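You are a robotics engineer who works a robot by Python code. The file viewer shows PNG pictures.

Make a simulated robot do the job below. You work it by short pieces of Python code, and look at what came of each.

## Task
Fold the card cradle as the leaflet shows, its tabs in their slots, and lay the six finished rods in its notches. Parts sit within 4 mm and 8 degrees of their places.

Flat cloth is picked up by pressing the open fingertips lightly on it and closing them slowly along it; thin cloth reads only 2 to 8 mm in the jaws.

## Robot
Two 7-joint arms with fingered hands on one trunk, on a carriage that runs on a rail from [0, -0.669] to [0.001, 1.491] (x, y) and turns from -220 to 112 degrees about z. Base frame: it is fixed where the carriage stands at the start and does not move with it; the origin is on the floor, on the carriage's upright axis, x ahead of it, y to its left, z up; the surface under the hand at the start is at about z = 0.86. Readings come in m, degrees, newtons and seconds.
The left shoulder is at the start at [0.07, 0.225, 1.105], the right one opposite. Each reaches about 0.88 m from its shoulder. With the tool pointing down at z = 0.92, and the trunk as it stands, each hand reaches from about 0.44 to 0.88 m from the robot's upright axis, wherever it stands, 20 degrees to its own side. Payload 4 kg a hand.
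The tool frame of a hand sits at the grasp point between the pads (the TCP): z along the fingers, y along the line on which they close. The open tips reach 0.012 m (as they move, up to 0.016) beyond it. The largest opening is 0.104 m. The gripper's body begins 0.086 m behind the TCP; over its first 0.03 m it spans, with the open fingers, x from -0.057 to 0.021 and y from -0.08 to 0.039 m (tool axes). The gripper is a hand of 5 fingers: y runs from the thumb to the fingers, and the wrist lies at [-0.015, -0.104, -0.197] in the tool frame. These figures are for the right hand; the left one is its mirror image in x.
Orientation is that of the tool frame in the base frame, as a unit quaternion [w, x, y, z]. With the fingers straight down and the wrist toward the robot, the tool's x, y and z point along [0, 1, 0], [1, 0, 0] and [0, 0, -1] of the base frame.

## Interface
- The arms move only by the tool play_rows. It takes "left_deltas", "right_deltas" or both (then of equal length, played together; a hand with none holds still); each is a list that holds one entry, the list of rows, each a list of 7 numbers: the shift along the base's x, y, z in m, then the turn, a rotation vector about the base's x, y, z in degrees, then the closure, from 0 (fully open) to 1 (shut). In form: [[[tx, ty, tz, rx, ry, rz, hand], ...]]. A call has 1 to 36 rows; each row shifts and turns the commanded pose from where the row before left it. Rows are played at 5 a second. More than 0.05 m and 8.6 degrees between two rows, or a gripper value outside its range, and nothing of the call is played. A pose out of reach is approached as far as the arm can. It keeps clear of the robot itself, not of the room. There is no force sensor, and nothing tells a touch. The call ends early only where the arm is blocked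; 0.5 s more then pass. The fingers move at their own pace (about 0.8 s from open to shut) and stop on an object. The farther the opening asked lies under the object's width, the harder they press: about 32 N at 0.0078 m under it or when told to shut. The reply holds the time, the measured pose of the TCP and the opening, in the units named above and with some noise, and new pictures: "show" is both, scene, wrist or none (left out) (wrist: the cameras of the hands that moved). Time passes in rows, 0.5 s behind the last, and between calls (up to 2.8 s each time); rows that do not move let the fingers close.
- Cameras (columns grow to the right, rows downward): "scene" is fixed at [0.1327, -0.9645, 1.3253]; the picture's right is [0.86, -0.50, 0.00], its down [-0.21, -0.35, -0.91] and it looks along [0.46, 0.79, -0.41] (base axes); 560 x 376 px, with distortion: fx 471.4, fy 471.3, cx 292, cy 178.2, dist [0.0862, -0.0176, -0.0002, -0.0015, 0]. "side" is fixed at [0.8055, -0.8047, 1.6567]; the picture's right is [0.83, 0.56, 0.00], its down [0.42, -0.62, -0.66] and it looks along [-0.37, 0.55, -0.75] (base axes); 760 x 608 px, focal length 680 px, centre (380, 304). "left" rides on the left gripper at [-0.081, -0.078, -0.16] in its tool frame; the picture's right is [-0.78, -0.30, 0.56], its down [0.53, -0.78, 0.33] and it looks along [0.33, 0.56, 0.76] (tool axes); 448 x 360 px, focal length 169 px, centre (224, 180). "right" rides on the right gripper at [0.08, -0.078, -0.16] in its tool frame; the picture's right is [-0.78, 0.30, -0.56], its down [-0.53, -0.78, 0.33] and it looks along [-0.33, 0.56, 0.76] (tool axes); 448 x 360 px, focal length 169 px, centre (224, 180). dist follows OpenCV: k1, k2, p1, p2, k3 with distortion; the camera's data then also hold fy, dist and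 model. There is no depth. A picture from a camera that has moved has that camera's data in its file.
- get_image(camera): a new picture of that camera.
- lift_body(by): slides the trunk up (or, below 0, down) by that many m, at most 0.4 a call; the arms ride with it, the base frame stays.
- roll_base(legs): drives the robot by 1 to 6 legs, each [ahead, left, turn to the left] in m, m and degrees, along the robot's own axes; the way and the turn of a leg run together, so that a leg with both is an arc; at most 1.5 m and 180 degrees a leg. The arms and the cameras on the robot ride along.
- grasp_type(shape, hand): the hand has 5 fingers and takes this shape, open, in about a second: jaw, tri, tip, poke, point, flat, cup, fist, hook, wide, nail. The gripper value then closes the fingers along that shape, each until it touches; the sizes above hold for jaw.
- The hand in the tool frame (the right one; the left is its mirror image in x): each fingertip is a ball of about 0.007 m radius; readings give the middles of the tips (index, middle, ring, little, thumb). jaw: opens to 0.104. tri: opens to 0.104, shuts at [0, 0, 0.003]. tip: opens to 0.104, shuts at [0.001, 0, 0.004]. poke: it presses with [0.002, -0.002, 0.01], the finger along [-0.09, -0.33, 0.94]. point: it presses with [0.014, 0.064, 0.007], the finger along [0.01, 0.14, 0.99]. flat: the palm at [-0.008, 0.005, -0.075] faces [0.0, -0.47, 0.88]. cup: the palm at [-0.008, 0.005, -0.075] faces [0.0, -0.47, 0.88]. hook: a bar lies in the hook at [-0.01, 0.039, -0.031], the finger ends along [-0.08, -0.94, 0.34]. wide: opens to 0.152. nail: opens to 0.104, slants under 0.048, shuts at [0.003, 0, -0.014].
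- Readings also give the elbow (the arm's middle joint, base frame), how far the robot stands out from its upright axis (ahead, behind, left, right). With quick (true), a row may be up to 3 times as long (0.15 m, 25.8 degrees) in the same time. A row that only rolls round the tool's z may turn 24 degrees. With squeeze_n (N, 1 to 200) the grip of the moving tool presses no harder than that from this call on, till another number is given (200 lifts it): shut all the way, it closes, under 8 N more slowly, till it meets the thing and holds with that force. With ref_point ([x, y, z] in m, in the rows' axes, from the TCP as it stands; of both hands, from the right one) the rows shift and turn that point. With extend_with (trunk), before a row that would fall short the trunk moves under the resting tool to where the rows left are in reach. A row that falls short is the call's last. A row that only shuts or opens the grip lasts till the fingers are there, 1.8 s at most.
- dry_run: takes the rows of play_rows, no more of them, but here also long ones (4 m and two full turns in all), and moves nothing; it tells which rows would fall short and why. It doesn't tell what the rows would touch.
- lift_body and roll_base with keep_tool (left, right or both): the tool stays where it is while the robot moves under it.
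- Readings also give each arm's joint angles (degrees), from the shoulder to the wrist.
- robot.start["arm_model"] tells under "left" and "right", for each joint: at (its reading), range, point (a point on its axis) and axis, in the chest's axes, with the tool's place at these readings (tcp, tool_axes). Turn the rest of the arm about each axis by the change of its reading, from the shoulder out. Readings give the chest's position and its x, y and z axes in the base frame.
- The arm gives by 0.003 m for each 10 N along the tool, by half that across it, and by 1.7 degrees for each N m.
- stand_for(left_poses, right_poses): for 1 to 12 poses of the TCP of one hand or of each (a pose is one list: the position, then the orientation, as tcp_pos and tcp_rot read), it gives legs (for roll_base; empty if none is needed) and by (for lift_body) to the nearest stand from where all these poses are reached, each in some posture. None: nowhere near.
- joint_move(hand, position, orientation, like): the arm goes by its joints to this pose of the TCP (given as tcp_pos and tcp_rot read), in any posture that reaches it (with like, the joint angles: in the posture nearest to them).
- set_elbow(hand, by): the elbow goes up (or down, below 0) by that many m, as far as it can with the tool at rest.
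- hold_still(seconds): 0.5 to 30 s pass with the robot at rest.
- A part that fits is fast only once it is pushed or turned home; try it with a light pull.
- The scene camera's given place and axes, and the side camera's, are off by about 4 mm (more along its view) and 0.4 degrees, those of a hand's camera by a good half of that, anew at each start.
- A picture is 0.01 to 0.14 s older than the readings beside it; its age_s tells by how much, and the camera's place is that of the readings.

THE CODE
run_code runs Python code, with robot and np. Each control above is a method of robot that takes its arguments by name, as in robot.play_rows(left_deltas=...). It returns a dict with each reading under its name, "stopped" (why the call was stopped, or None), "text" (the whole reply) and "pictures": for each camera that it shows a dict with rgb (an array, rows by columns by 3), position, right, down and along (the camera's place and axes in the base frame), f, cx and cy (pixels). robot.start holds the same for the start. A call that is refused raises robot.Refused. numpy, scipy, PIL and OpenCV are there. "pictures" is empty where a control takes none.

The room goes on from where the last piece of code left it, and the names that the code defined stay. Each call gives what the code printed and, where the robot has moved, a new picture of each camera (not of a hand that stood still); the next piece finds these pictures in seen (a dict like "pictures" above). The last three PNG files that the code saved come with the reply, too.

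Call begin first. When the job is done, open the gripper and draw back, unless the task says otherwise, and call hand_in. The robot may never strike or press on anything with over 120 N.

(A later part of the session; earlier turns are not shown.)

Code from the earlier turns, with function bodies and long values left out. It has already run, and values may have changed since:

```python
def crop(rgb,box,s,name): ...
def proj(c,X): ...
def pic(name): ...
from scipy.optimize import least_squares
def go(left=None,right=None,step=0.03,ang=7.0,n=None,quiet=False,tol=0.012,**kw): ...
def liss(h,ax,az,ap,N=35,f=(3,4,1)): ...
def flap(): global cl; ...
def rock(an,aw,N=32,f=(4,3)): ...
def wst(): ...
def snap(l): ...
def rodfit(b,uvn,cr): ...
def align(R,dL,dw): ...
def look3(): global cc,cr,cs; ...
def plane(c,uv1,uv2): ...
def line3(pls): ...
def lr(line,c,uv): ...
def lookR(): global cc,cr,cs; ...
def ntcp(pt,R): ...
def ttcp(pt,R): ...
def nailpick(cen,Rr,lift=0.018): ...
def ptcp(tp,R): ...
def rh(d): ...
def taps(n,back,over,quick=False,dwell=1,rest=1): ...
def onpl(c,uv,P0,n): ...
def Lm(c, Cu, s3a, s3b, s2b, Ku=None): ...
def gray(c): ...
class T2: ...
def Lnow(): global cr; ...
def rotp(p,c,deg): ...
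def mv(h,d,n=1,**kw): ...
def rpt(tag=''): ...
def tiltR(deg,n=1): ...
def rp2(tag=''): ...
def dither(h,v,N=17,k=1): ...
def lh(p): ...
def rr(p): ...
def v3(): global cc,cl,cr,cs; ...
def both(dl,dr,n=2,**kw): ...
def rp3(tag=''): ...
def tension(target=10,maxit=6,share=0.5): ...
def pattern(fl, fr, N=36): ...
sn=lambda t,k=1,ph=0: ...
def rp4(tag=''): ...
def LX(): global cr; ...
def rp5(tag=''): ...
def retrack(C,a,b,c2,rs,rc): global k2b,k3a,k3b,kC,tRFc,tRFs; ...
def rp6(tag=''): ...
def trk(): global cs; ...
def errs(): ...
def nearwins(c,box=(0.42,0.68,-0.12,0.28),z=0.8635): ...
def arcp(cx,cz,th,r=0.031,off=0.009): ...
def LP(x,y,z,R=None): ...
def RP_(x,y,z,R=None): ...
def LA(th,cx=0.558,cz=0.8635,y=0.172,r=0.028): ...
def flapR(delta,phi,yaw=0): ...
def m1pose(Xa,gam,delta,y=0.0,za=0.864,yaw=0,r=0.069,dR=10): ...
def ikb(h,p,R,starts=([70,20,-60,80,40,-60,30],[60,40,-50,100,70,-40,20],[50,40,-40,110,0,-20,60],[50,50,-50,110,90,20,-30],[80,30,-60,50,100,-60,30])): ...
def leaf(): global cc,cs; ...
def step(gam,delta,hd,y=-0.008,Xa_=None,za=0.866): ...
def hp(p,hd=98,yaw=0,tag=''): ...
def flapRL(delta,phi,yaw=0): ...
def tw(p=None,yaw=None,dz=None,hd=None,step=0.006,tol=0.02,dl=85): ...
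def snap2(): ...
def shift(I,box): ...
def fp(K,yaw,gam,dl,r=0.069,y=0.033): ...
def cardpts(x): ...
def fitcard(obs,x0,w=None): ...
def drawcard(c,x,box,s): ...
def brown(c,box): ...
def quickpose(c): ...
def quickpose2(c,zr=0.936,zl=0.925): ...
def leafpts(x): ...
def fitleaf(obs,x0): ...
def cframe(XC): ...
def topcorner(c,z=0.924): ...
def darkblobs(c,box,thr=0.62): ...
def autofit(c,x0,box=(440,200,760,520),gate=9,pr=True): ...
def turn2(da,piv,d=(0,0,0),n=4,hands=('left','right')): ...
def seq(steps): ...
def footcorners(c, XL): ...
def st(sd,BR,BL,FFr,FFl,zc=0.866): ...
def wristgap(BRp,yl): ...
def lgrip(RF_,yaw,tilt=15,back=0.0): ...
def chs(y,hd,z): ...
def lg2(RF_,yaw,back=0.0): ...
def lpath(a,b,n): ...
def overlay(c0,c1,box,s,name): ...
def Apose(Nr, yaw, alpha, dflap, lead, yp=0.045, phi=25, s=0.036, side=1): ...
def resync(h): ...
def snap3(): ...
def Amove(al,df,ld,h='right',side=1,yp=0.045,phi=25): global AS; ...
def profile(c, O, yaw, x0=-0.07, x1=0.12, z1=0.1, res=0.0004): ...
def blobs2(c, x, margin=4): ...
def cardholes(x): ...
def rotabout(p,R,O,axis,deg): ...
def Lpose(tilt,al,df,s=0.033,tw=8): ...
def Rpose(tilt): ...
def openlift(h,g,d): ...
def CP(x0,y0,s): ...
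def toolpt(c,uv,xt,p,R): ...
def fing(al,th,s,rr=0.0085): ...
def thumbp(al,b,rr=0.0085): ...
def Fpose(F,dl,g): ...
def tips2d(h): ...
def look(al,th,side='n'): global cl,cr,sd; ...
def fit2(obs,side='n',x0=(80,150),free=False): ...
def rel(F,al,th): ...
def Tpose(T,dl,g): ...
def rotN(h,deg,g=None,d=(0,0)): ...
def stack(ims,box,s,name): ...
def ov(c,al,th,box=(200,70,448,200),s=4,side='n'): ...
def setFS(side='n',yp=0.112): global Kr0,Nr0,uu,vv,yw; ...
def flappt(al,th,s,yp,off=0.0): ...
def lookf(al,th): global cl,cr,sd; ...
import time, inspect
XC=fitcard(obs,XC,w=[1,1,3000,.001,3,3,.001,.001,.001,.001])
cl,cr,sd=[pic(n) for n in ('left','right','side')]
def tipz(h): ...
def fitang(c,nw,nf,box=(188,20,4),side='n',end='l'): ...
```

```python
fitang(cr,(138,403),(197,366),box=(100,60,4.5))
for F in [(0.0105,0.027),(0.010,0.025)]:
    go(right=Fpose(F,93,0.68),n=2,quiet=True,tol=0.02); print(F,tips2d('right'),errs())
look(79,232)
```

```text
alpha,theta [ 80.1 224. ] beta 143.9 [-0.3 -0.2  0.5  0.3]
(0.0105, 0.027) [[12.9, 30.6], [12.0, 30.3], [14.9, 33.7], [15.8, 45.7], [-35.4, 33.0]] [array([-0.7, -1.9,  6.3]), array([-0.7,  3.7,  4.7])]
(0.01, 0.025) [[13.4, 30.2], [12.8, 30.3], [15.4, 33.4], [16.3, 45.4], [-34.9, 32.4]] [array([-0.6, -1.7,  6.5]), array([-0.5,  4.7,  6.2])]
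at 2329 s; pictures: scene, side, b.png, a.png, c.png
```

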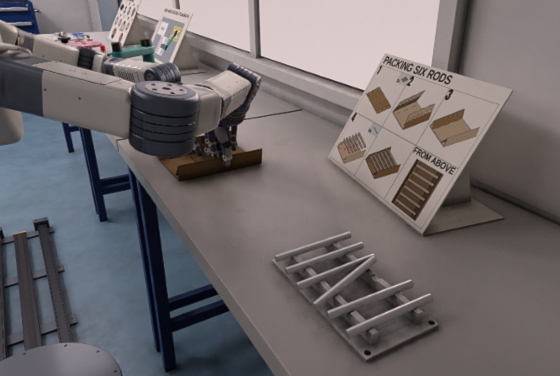

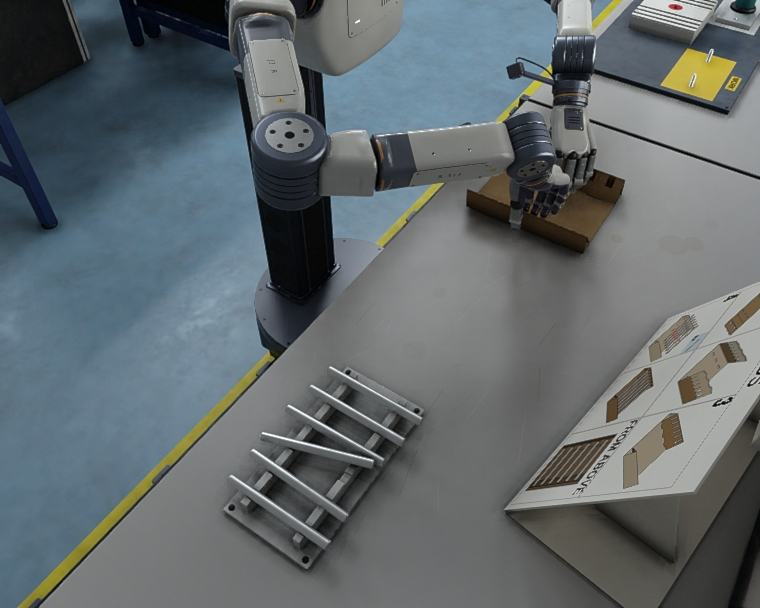

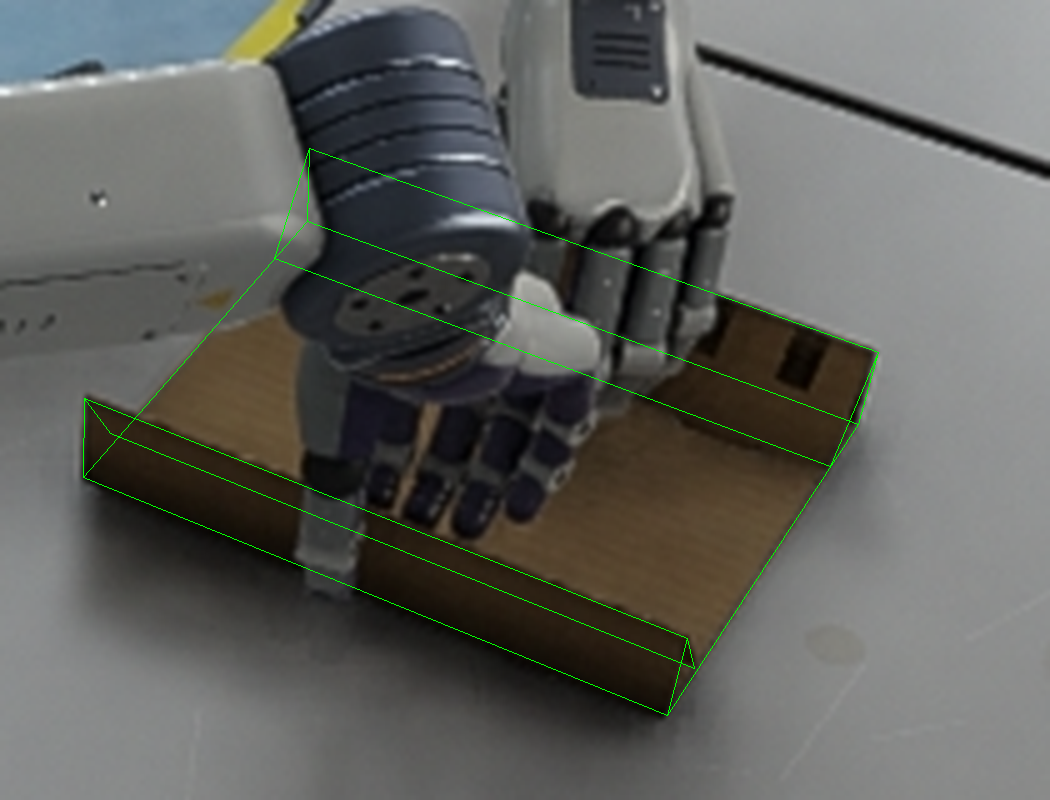

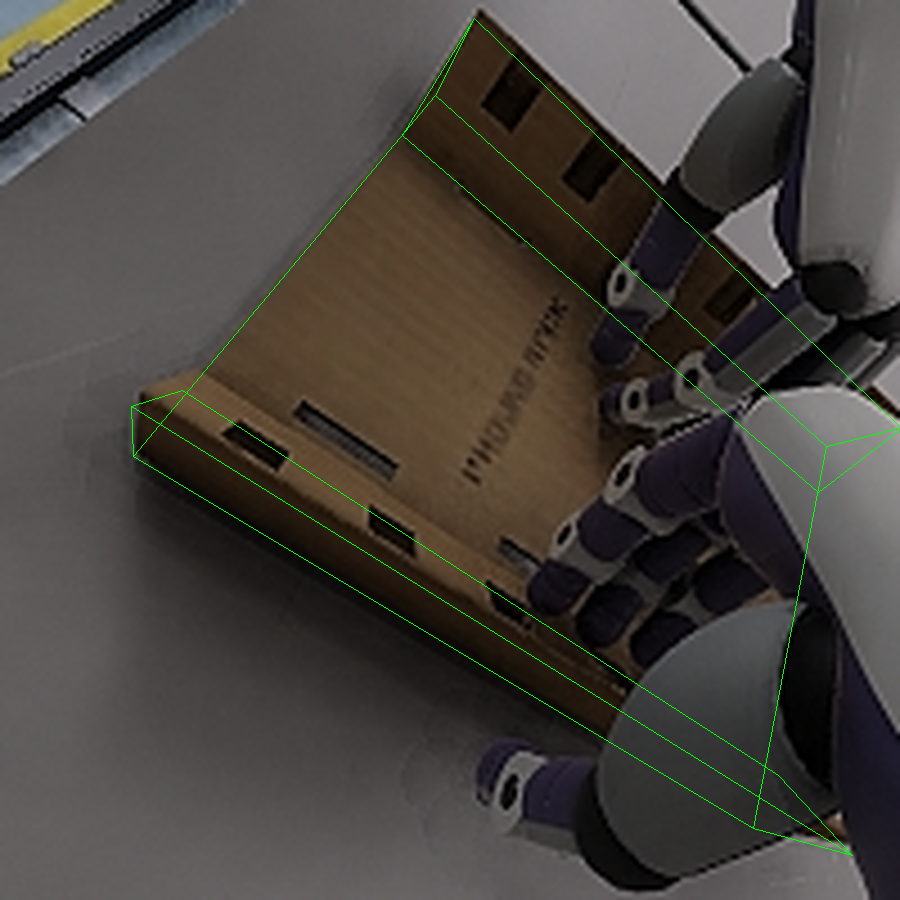

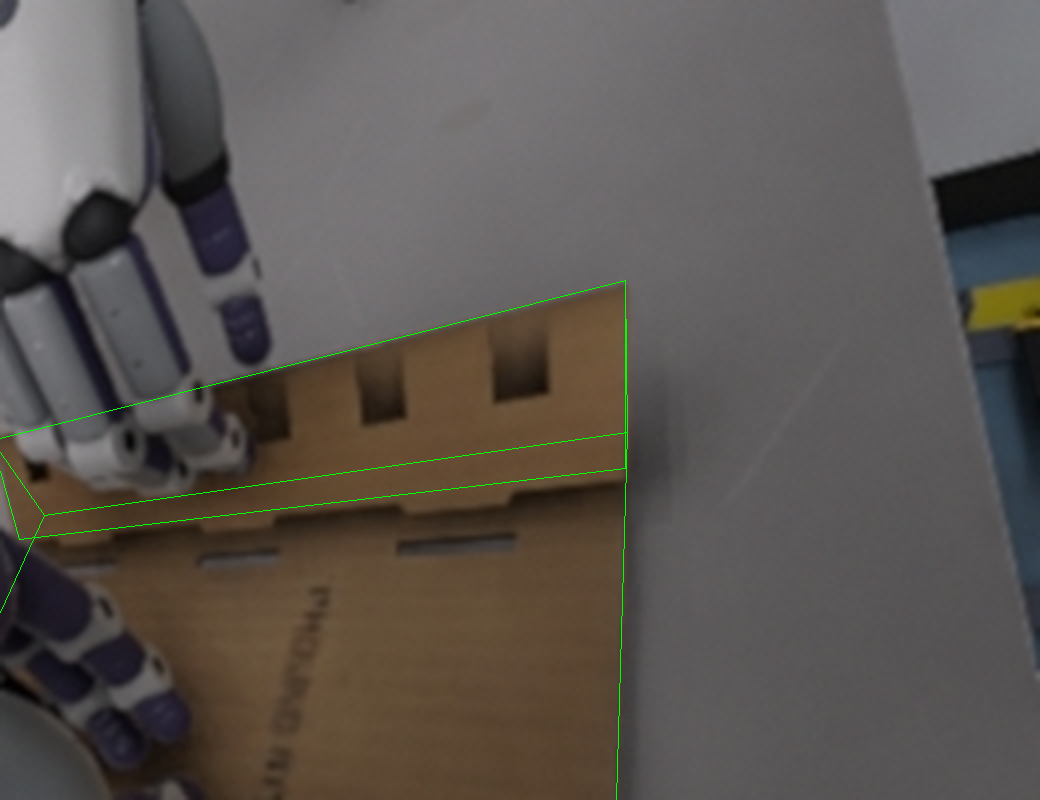

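```python
fitang(cr,(143,392),(196,370),box=(100,60,4.5))
for F in [(0.009,0.028),(0.006,0.028),(0.0045,0.027),(0.0045,0.025)]:
    go(right=Fpose(F,93,0.68),n=2,quiet=True,tol=0.02); print(F,tips2d('right'),errs())
look(75,232)
```

```text
alpha,theta [ 84.  228.4] beta 144.4 [-0.1 -0.1  0.   0. ]
(0.009, 0.028) [[11.9, 29.9], [13.1, 29.6], [13.9, 33.0], [14.8, 45.0], [-36.3, 32.1]] [array([-0.5, -1.8,  6.7]), array([-1. ,  4.2,  2.9])]
(0.006, 0.028) [[8.4, 31.9], [8.6, 30.8], [10.4, 35.0], [11.3, 47.0], [-39.8, 34.1]] [array([-0.9, -2.3,  7.3]), array([-1.1,  3.7,  4.9])]
(0.0045, 0.027) [[8.4, 31.2], [6.6, 31.9], [10.4, 34.3], [11.3, 46.3], [-39.8, 33.4]] [array([-1.1, -2.4,  6.9]), array([-0.9,  5.2,  5.2])]
(0.0045, 0.025) [[8.6, 31.2], [6.7, 31.9], [10.6, 34.4], [11.5, 46.4], [-39.6, 33.4]] [array([-1.3, -2.4,  7. ]), array([-0.8,  5.4,  7.2])]
at 2333 s; pictures: scene, right, side, b.png, a.png, c.png
```

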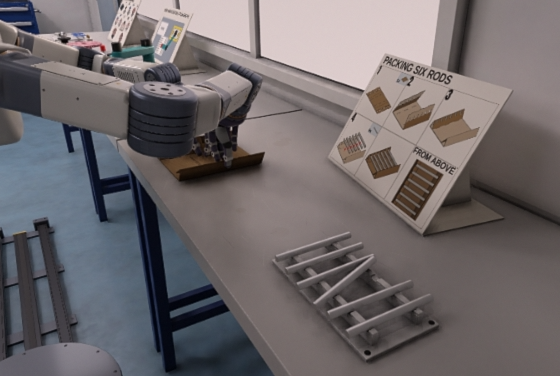

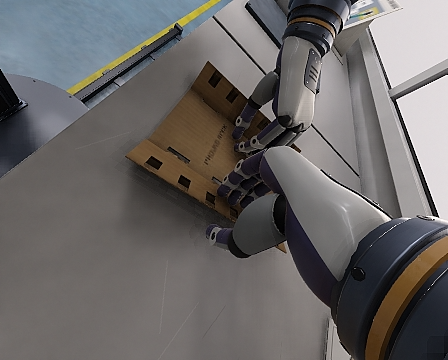

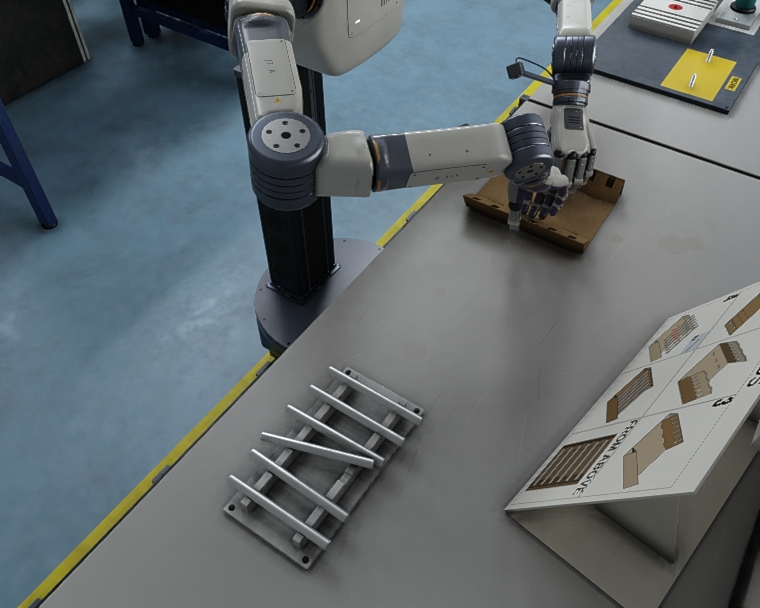

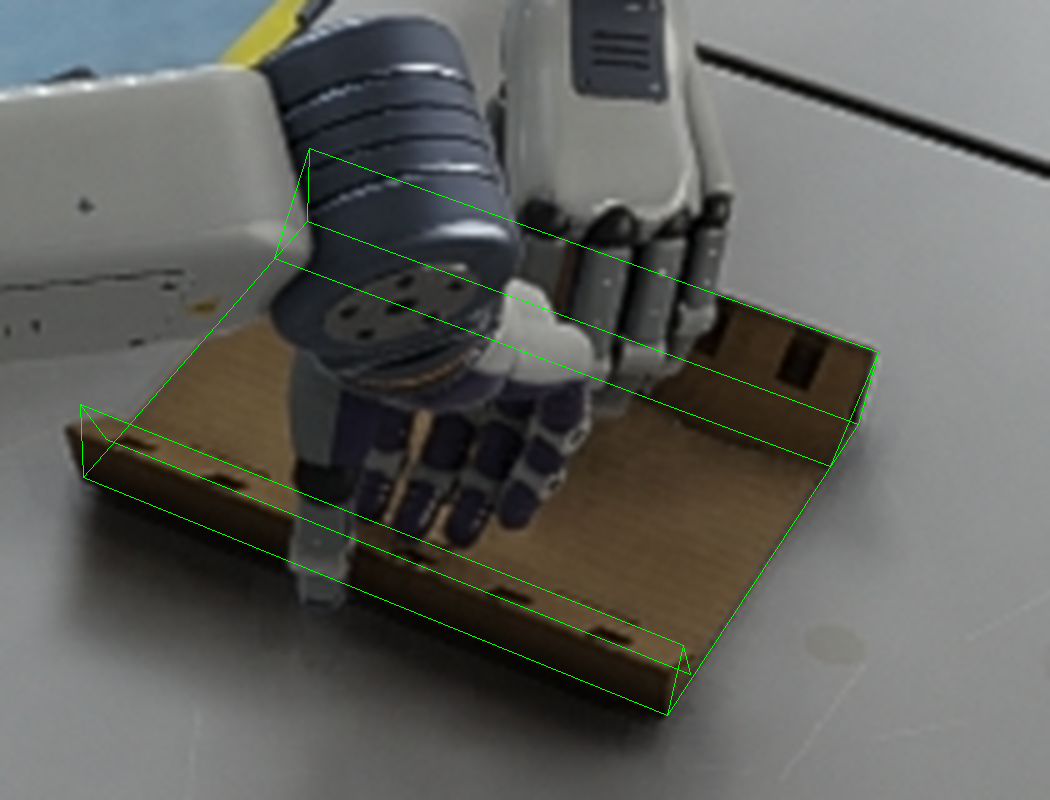

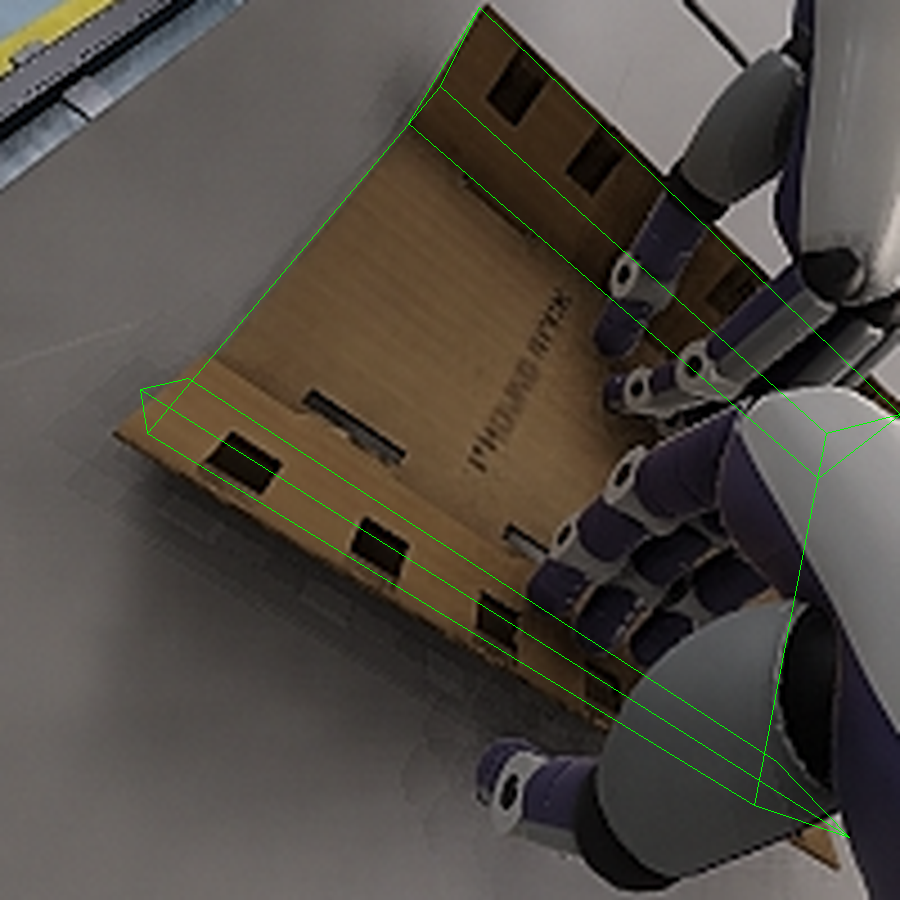

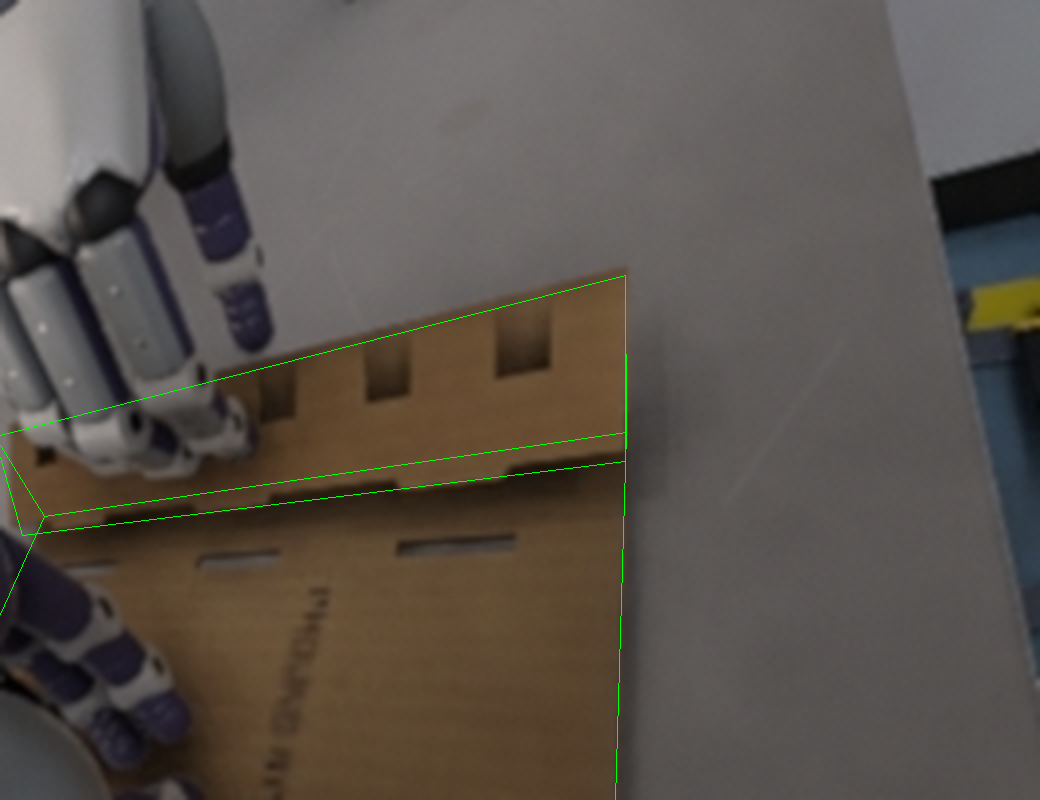

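```python
fitang(cr,(114,434),(205,353),box=(100,60,4.5))
fitang(cl,(626,268),(624,450))
fitang(sd,(67,428),(104,432),box=(450,110,5))
crop(cr['rgb'],(115,120,195,190),12,'a.png')
```

```text
alpha,theta [ 61.2 207.5] beta 146.3 [-1.2 -1.  -0.9 -0.5]
alpha,theta [ 69.  235.3] beta 166.3 [-0.3 -0.   0.2  0. ]
alpha,theta [ 60.8 217.2] beta 156.3 [-0.4 -0.2  0.1  0. ]
at 2333 s; pictures: a.png
```

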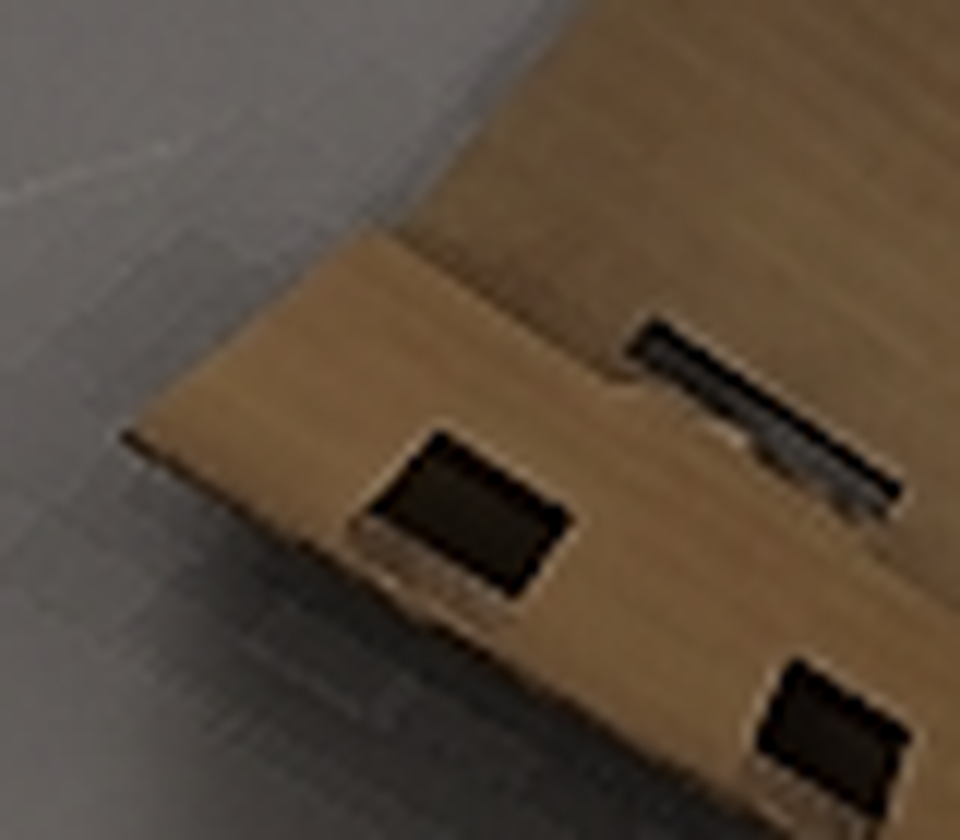

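```python
for F in [(0.007,0.031),(0.014,0.034),(0.024,0.039),(0.036,0.048),(0.042,0.062)]:
    go(right=Fpose(F,95,0.68),n=2,quiet=True,tol=0.02); print(F,tips2d('right'),errs())
look(97,210)
```

```text
(0.007, 0.031) [[7.4, 32.2], [9.6, 31.0], [9.5, 35.2], [10.8, 47.2], [-40.7, 36.2]] [array([-0.1, -0.8,  5.5]), array([-1.8,  1.7,  2.3])]
(0.014, 0.034) [[16.4, 35.2], [15.3, 35.5], [18.5, 38.2], [19.9, 50.2], [-31.7, 39.4]] [array([-0.8, -0.7,  6.6]), array([-1.3,  3.7,  2.4])]
(0.024, 0.039) [[24.3, 39.7], [24.9, 39.0], [26.5, 42.7], [27.8, 54.6], [-23.8, 43.8]] [array([-0.7, -0.8,  6.1]), array([-1.3,  1.6,  1.8])]
(0.036, 0.048) [[36.8, 49.2], [37.3, 47.8], [38.9, 52.2], [40.3, 64.2], [-11.3, 53.4]] [array([-0.8, -0.5,  6.4]), array([-0.5,  2.1,  2.4])]
(0.042, 0.062) [[43.3, 62.0], [43.8, 60.5], [45.4, 65.0], [46.8, 76.9], [-4.8, 66.1]] [array([-0.8, -0.6,  6.4]), array([-0.6,  2.6,  1.1])]
at 2338 s; pictures: scene, right, side, b.png, a.png, c.png
```

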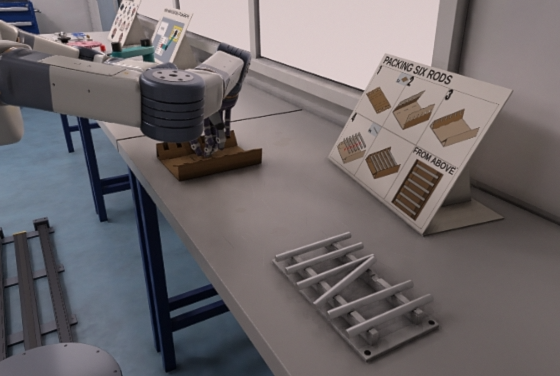

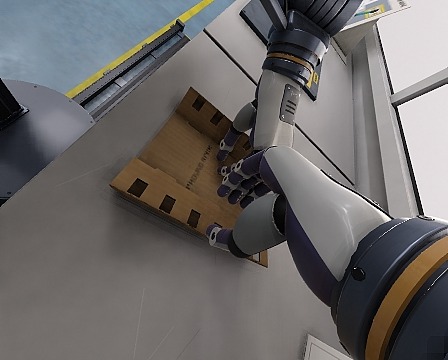

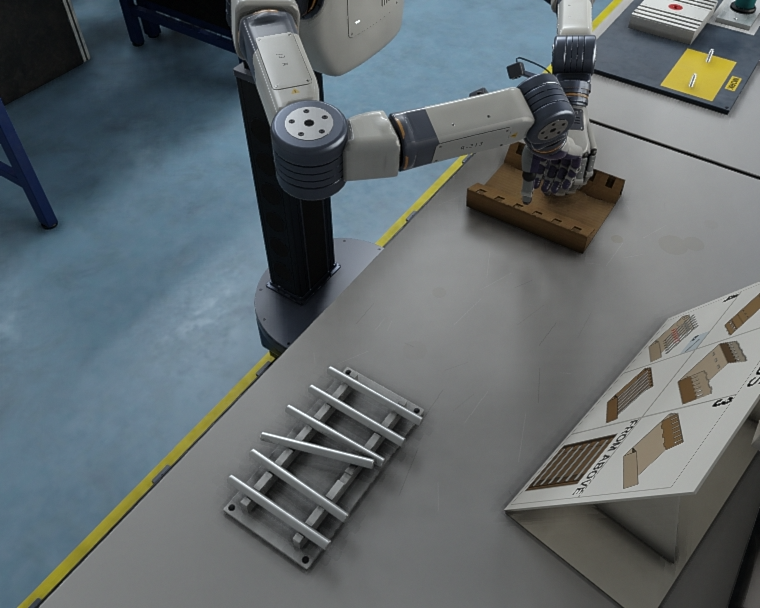

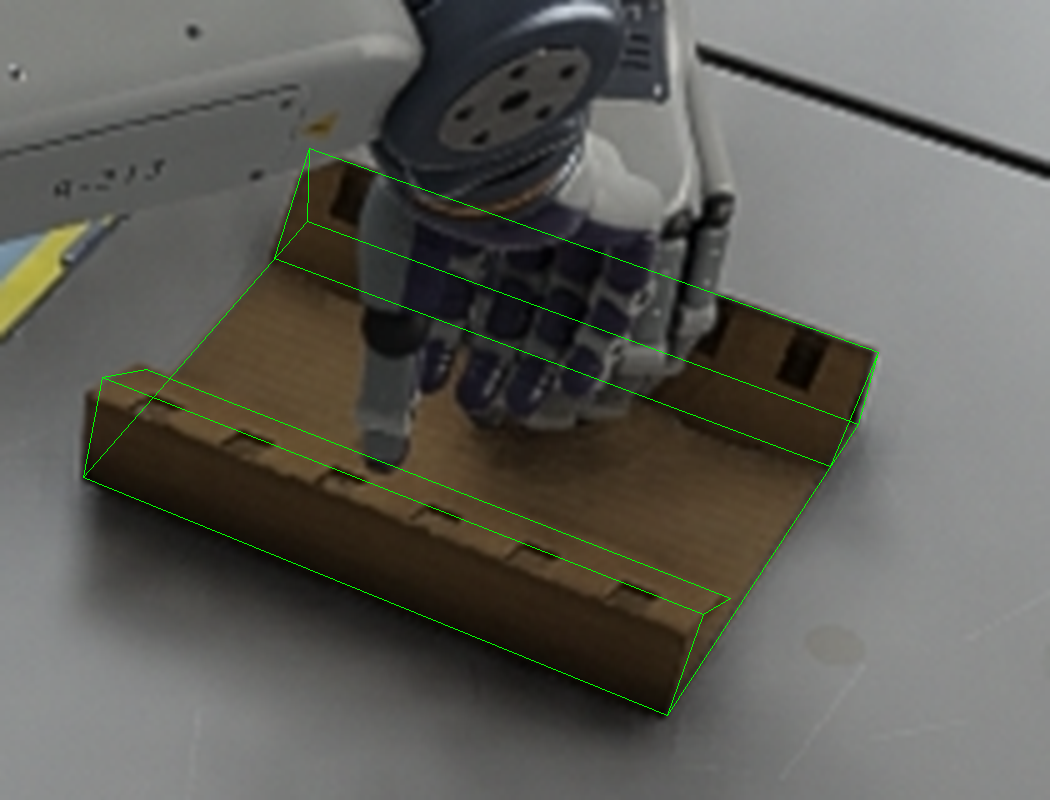

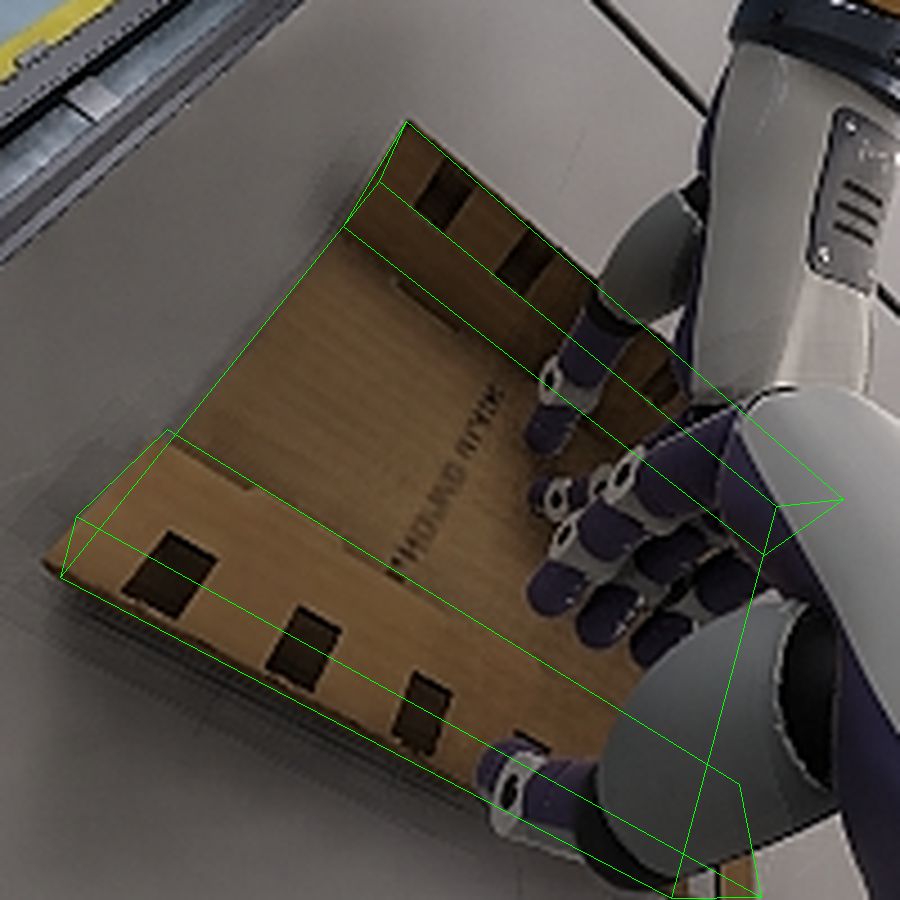

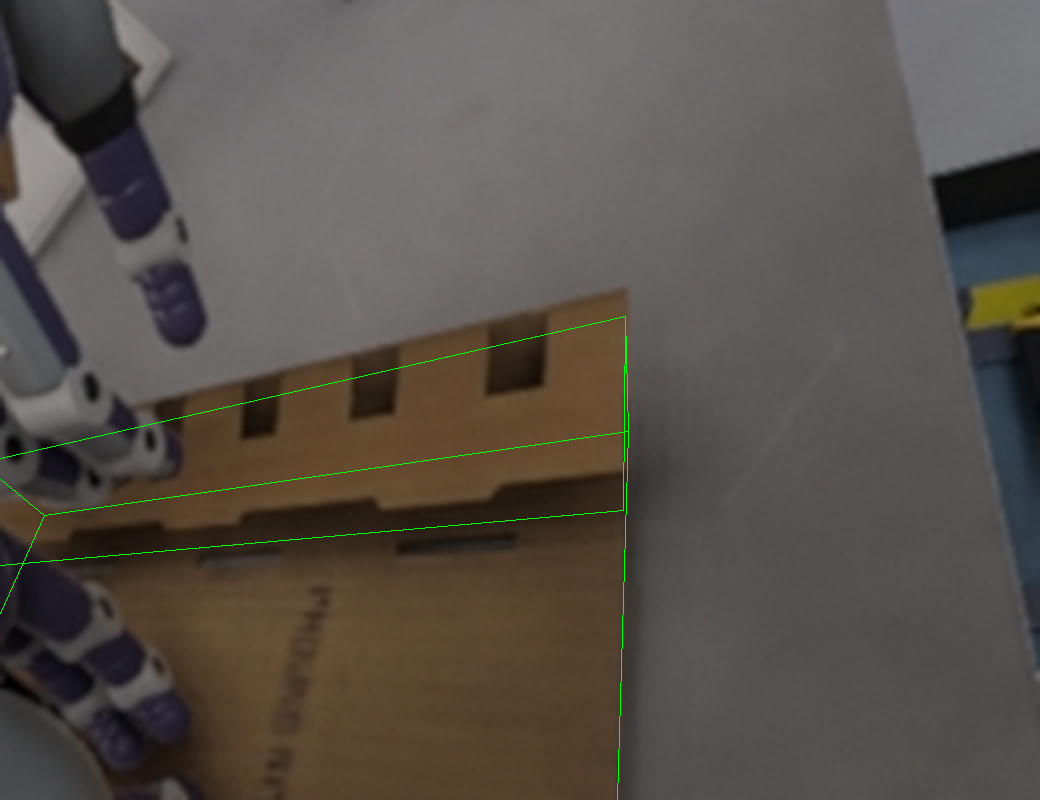

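```python
fitang(cr,(42,562),(152,436),box=(100,60,4.5))
fitang(cl,(627,289),(623,471))
fitang(sd,(88,391),(137,365),box=(450,110,5))
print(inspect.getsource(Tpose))
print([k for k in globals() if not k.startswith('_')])
```

```text
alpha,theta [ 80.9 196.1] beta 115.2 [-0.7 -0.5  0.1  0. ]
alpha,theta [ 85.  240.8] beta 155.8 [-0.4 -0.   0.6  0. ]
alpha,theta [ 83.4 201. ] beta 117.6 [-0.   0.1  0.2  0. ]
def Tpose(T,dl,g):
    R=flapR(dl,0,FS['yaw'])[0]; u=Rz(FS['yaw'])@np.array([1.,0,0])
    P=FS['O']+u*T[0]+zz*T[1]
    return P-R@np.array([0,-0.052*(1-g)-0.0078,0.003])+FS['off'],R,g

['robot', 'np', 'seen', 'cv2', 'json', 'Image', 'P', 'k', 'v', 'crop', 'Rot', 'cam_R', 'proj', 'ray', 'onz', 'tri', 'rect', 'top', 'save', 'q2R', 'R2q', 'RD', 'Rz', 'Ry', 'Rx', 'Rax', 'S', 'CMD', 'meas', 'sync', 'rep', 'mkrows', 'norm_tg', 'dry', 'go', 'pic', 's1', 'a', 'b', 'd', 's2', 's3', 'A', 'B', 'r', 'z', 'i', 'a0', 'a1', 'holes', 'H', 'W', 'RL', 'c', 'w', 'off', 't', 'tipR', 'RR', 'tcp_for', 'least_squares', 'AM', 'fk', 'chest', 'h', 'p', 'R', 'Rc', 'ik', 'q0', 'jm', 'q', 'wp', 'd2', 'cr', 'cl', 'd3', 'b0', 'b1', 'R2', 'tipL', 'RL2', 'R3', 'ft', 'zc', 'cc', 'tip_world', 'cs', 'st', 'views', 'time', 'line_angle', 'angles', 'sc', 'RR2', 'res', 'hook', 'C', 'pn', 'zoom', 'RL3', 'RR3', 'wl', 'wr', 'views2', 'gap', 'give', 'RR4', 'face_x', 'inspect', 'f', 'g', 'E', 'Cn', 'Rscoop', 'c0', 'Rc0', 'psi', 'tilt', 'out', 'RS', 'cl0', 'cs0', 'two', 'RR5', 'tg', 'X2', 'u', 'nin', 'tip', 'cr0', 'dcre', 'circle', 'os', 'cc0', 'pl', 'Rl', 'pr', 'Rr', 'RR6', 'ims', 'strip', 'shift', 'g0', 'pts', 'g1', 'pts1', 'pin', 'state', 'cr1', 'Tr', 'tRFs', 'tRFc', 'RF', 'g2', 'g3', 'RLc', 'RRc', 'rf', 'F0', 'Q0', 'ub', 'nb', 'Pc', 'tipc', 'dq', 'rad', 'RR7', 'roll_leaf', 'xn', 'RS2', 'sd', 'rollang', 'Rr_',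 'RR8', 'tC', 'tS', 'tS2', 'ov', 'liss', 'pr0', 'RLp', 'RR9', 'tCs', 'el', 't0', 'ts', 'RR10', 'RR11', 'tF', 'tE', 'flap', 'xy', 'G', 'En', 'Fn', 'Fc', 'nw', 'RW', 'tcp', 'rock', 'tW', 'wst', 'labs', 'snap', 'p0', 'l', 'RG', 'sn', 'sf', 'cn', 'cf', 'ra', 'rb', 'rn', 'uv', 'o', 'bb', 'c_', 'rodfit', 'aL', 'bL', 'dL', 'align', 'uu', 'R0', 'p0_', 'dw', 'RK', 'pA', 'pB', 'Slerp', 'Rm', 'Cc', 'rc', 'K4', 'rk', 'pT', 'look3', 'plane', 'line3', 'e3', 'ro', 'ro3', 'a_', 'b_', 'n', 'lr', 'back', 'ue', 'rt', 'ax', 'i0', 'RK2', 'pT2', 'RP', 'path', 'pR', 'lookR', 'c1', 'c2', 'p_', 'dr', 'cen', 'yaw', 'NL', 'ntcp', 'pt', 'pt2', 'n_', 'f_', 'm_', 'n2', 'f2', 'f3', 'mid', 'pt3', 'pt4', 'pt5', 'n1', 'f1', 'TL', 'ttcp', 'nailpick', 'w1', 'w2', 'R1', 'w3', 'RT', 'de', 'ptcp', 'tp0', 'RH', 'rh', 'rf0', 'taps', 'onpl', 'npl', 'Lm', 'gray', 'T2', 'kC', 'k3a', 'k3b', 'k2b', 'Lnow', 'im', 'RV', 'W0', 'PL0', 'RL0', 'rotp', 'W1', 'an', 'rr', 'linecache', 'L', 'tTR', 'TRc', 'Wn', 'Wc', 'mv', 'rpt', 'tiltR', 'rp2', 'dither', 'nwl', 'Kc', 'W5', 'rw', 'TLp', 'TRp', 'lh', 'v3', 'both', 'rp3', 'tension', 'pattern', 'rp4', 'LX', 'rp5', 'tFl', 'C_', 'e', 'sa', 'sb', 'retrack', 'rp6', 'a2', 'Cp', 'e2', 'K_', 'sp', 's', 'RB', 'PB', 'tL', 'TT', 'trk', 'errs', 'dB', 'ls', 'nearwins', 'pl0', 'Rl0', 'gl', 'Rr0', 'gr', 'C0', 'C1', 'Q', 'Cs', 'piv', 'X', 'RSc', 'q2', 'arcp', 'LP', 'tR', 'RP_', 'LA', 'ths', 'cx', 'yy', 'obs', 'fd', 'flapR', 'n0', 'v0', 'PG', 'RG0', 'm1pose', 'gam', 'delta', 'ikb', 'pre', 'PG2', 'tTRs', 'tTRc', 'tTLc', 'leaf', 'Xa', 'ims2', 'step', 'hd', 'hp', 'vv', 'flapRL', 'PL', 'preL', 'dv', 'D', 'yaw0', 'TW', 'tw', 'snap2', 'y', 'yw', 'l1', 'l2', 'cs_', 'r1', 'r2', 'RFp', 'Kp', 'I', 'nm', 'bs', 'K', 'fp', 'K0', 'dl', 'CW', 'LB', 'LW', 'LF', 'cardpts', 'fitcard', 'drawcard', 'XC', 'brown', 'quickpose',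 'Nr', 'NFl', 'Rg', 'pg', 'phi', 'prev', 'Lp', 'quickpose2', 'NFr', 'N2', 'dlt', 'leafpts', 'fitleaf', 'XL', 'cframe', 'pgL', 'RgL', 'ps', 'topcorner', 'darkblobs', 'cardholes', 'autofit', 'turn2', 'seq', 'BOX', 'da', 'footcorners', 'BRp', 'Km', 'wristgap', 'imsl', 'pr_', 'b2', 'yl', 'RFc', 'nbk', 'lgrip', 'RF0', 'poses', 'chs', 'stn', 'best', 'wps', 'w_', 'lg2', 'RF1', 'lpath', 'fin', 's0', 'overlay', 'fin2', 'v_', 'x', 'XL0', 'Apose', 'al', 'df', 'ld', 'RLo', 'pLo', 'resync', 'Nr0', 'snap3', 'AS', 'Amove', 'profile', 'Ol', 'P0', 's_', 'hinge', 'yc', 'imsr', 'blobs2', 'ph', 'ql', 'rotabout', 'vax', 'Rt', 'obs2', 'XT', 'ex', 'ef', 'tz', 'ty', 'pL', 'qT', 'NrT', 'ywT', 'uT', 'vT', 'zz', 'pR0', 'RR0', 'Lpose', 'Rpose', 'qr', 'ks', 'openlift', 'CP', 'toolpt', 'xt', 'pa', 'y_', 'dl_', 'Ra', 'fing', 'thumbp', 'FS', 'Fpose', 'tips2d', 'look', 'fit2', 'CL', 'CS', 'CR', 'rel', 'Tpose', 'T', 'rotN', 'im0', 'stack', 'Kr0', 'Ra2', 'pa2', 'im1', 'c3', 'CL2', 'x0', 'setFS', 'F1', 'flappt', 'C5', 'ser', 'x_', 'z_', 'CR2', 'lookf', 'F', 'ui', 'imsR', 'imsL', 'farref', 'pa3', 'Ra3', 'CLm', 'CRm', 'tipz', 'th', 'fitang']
at 2338 s; pictures: none, as the robot has not moved
```

```python
go(right=Tpose((-0.018,0.066),80,0.6),quiet=True,tol=0.02); print(tips2d('right'),errs())
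go(right=Tpose((-0.02,0.032),75,0.6),quiet=True,tol=0.02); print(tips2d('right'),errs())
for al in [85,95,105,113]:
    T=thumbp(al,0.031); go(right=Tpose(T,75,0.6),n=2,quiet=True,tol=0.02); print(al,np.round(T*1000,1),tips2d('right'),errs())
look(113,228)
```

```text
[[37.3, 75.5], [37.8, 75.2], [38.2, 78.4], [37.6, 91.4], [-18.1, 65.9]] [array([-0.8, -0.6,  6.2]), array([-0.7,  1.6,  2.1])]
[[35.2, 45.7], [35.8, 45.6], [36.0, 48.9], [34.3, 61.9], [-19.2, 31.7]] [array([-1.9, -1.3,  6.1]), array([-0.6,  2.5,  1.7])]
85 [-11.2  30.1] [[43.9, 43.2], [44.5, 43.1], [44.7, 46.4], [43.1, 59.4], [-10.5, 29.3]] [array([-1.4, -1.5,  6.9]), array([-1.4,  2.3,  1.2])]
95 [-5.8 31.6] [[48.3, 44.9], [48.9, 44.7], [49.1, 48.0], [47.5, 60.9], [-7.4, 30.6]] [array([-1.3, -1.8,  6.7]), array([-2.1,  1.3,  1.3])]
105 [-0.2 32.1] [[54.4, 45.0], [55.0, 44.8], [55.2, 48.1], [53.6, 61.0], [-1.3, 30.7]] [array([-1.3, -1.8,  6.7]), array([-1.4,  1.8,  0.9])]
113 [ 4.3 31.9] [[58.3, 46.5], [58.9, 46.4], [59.1, 49.7], [57.5, 62.7], [4.4, 33.7]] [array([-1.4, -1.8,  6.5]), array([-0.8,  1.3,  2.7])]
at 2343 s; pictures: scene, right, side, b.png, a.png, c.png
```

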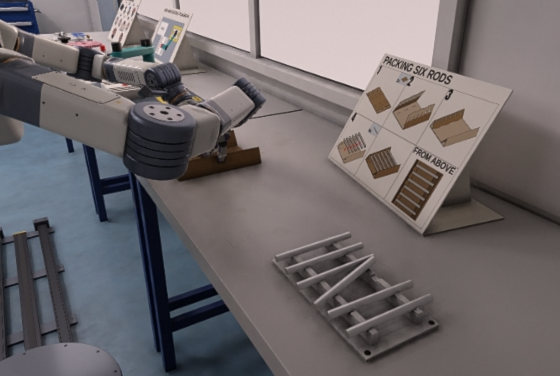

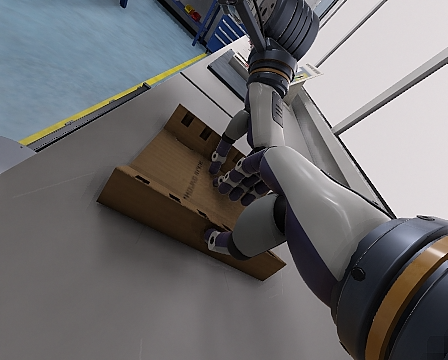

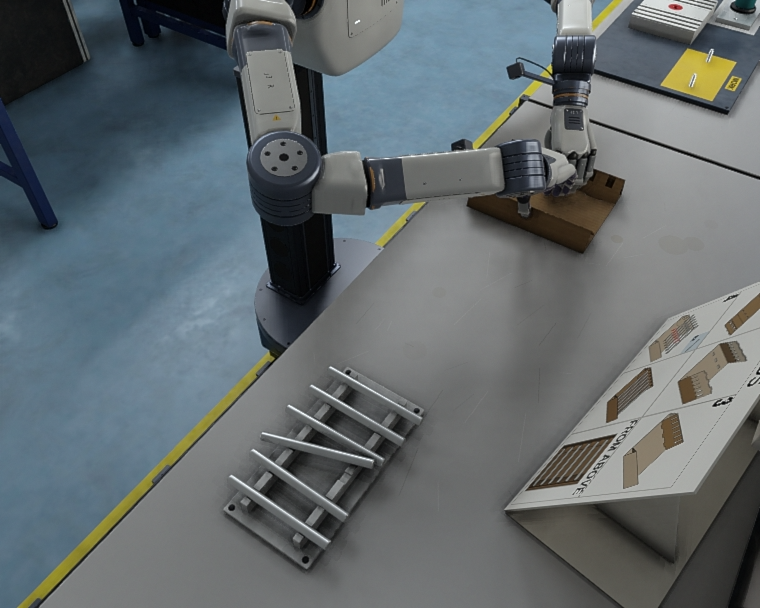

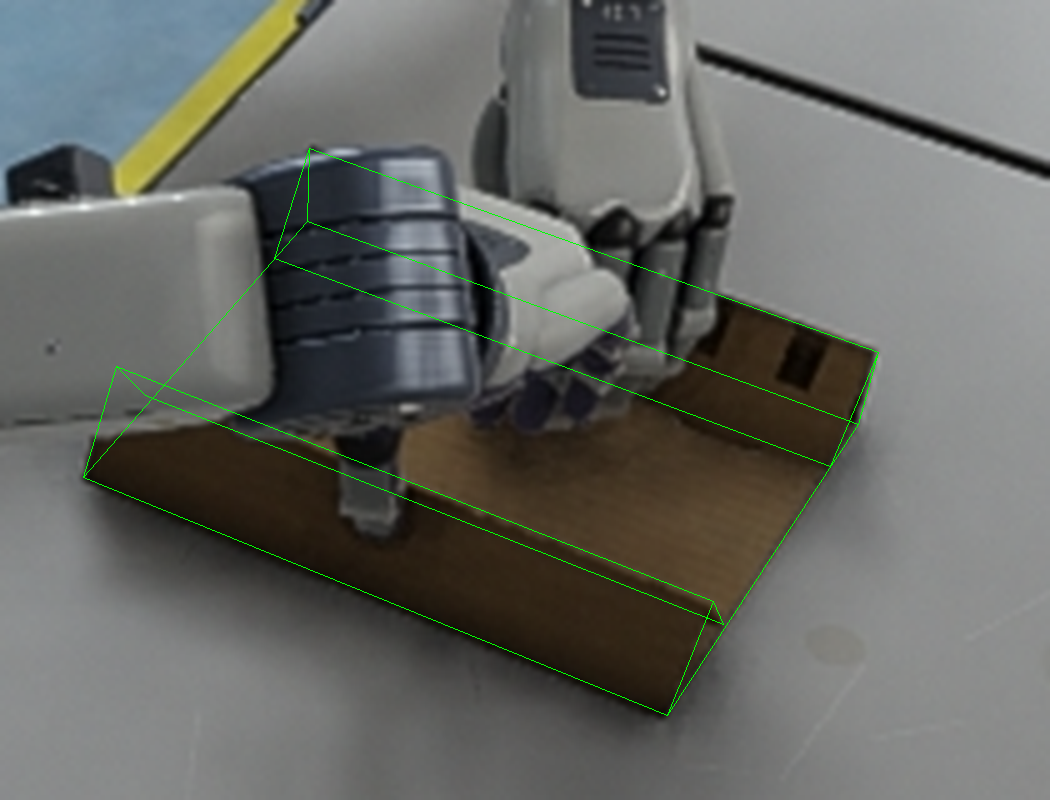

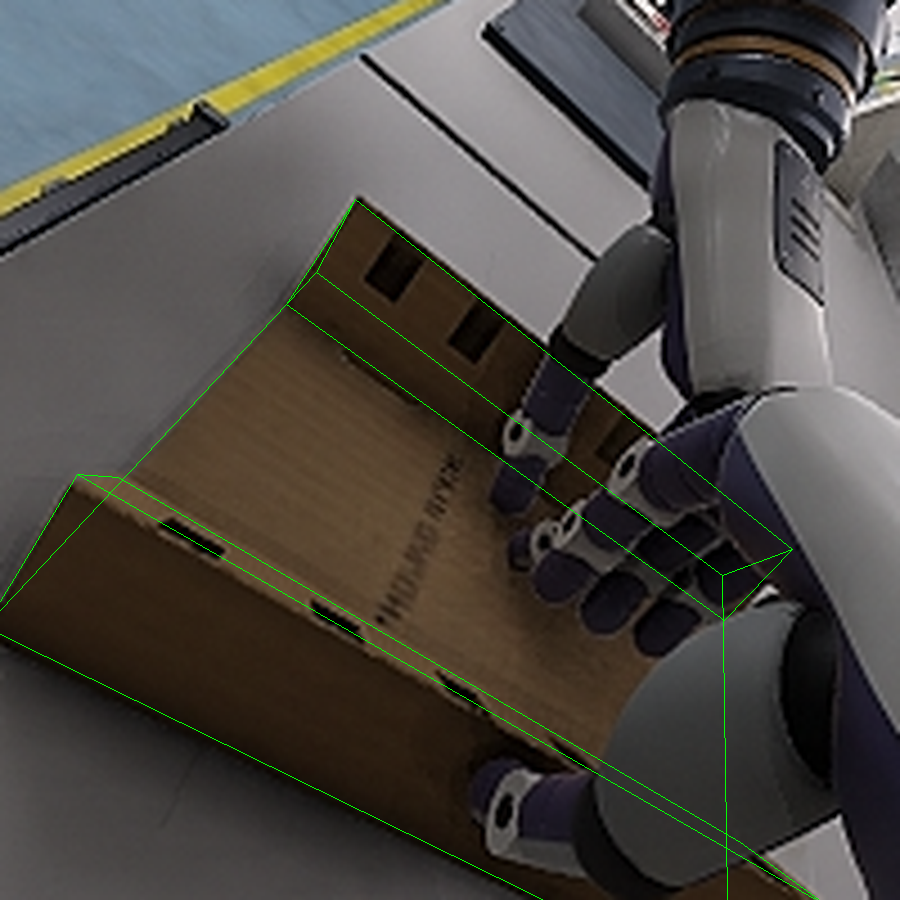

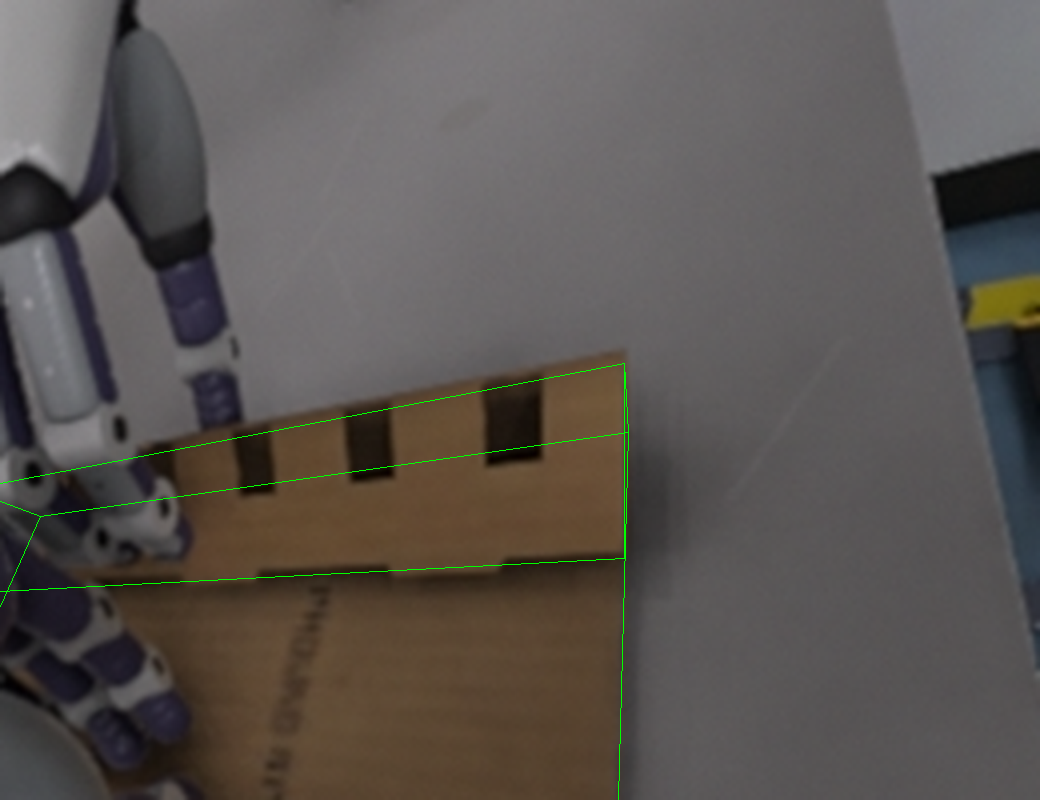

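```python
def ridge_l(c=None):
    # wall angle from the ridge silhouette in the left camera, near side
    c=pic('left') if c is None else c
    im=c['rgb'].astype(float); br=im[...,0]-im[...,2]
    out=[]
    for ucol in (330,334,338):
        col=br[70:150,ucol-1:ucol+2].mean(1); base=np.median(col[:8]); hi=col.max()
        i=np.argmax(col>(base+hi)/2*0.9); thr=(base+hi)/2*0.9
        v=70+i-1+(thr-col[i-1])/(col[i]-col[i-1])
        def f(a):
            x=np.array(XC); x[6]=a[0]; q=cardpts(x); A=proj(c,q['NWl']);B=proj(c,q['NWl']+(q['NWr']-q['NWl'])*0.2)
            return A[1]+(B[1]-A[1])*(ucol-A[0])/(B[0]-A[0])-v
        out.append(least_squares(f,[100]).x[0])
    return round(float(np.mean(out)),1)
print(ridge_l(cl))
for al in [100,90,78]:
    T=thumbp(al,0.031); go(right=Tpose(T,75,0.6),n=2,quiet=True,tol=0.02); print(al,ridge_l())
robot.hold_still(seconds=3); print(ridge_l())
```

```text
109.0
100 103.3
90 93.4
78 91.3
91.2
at 2349 s; pictures: scene, right, side
```

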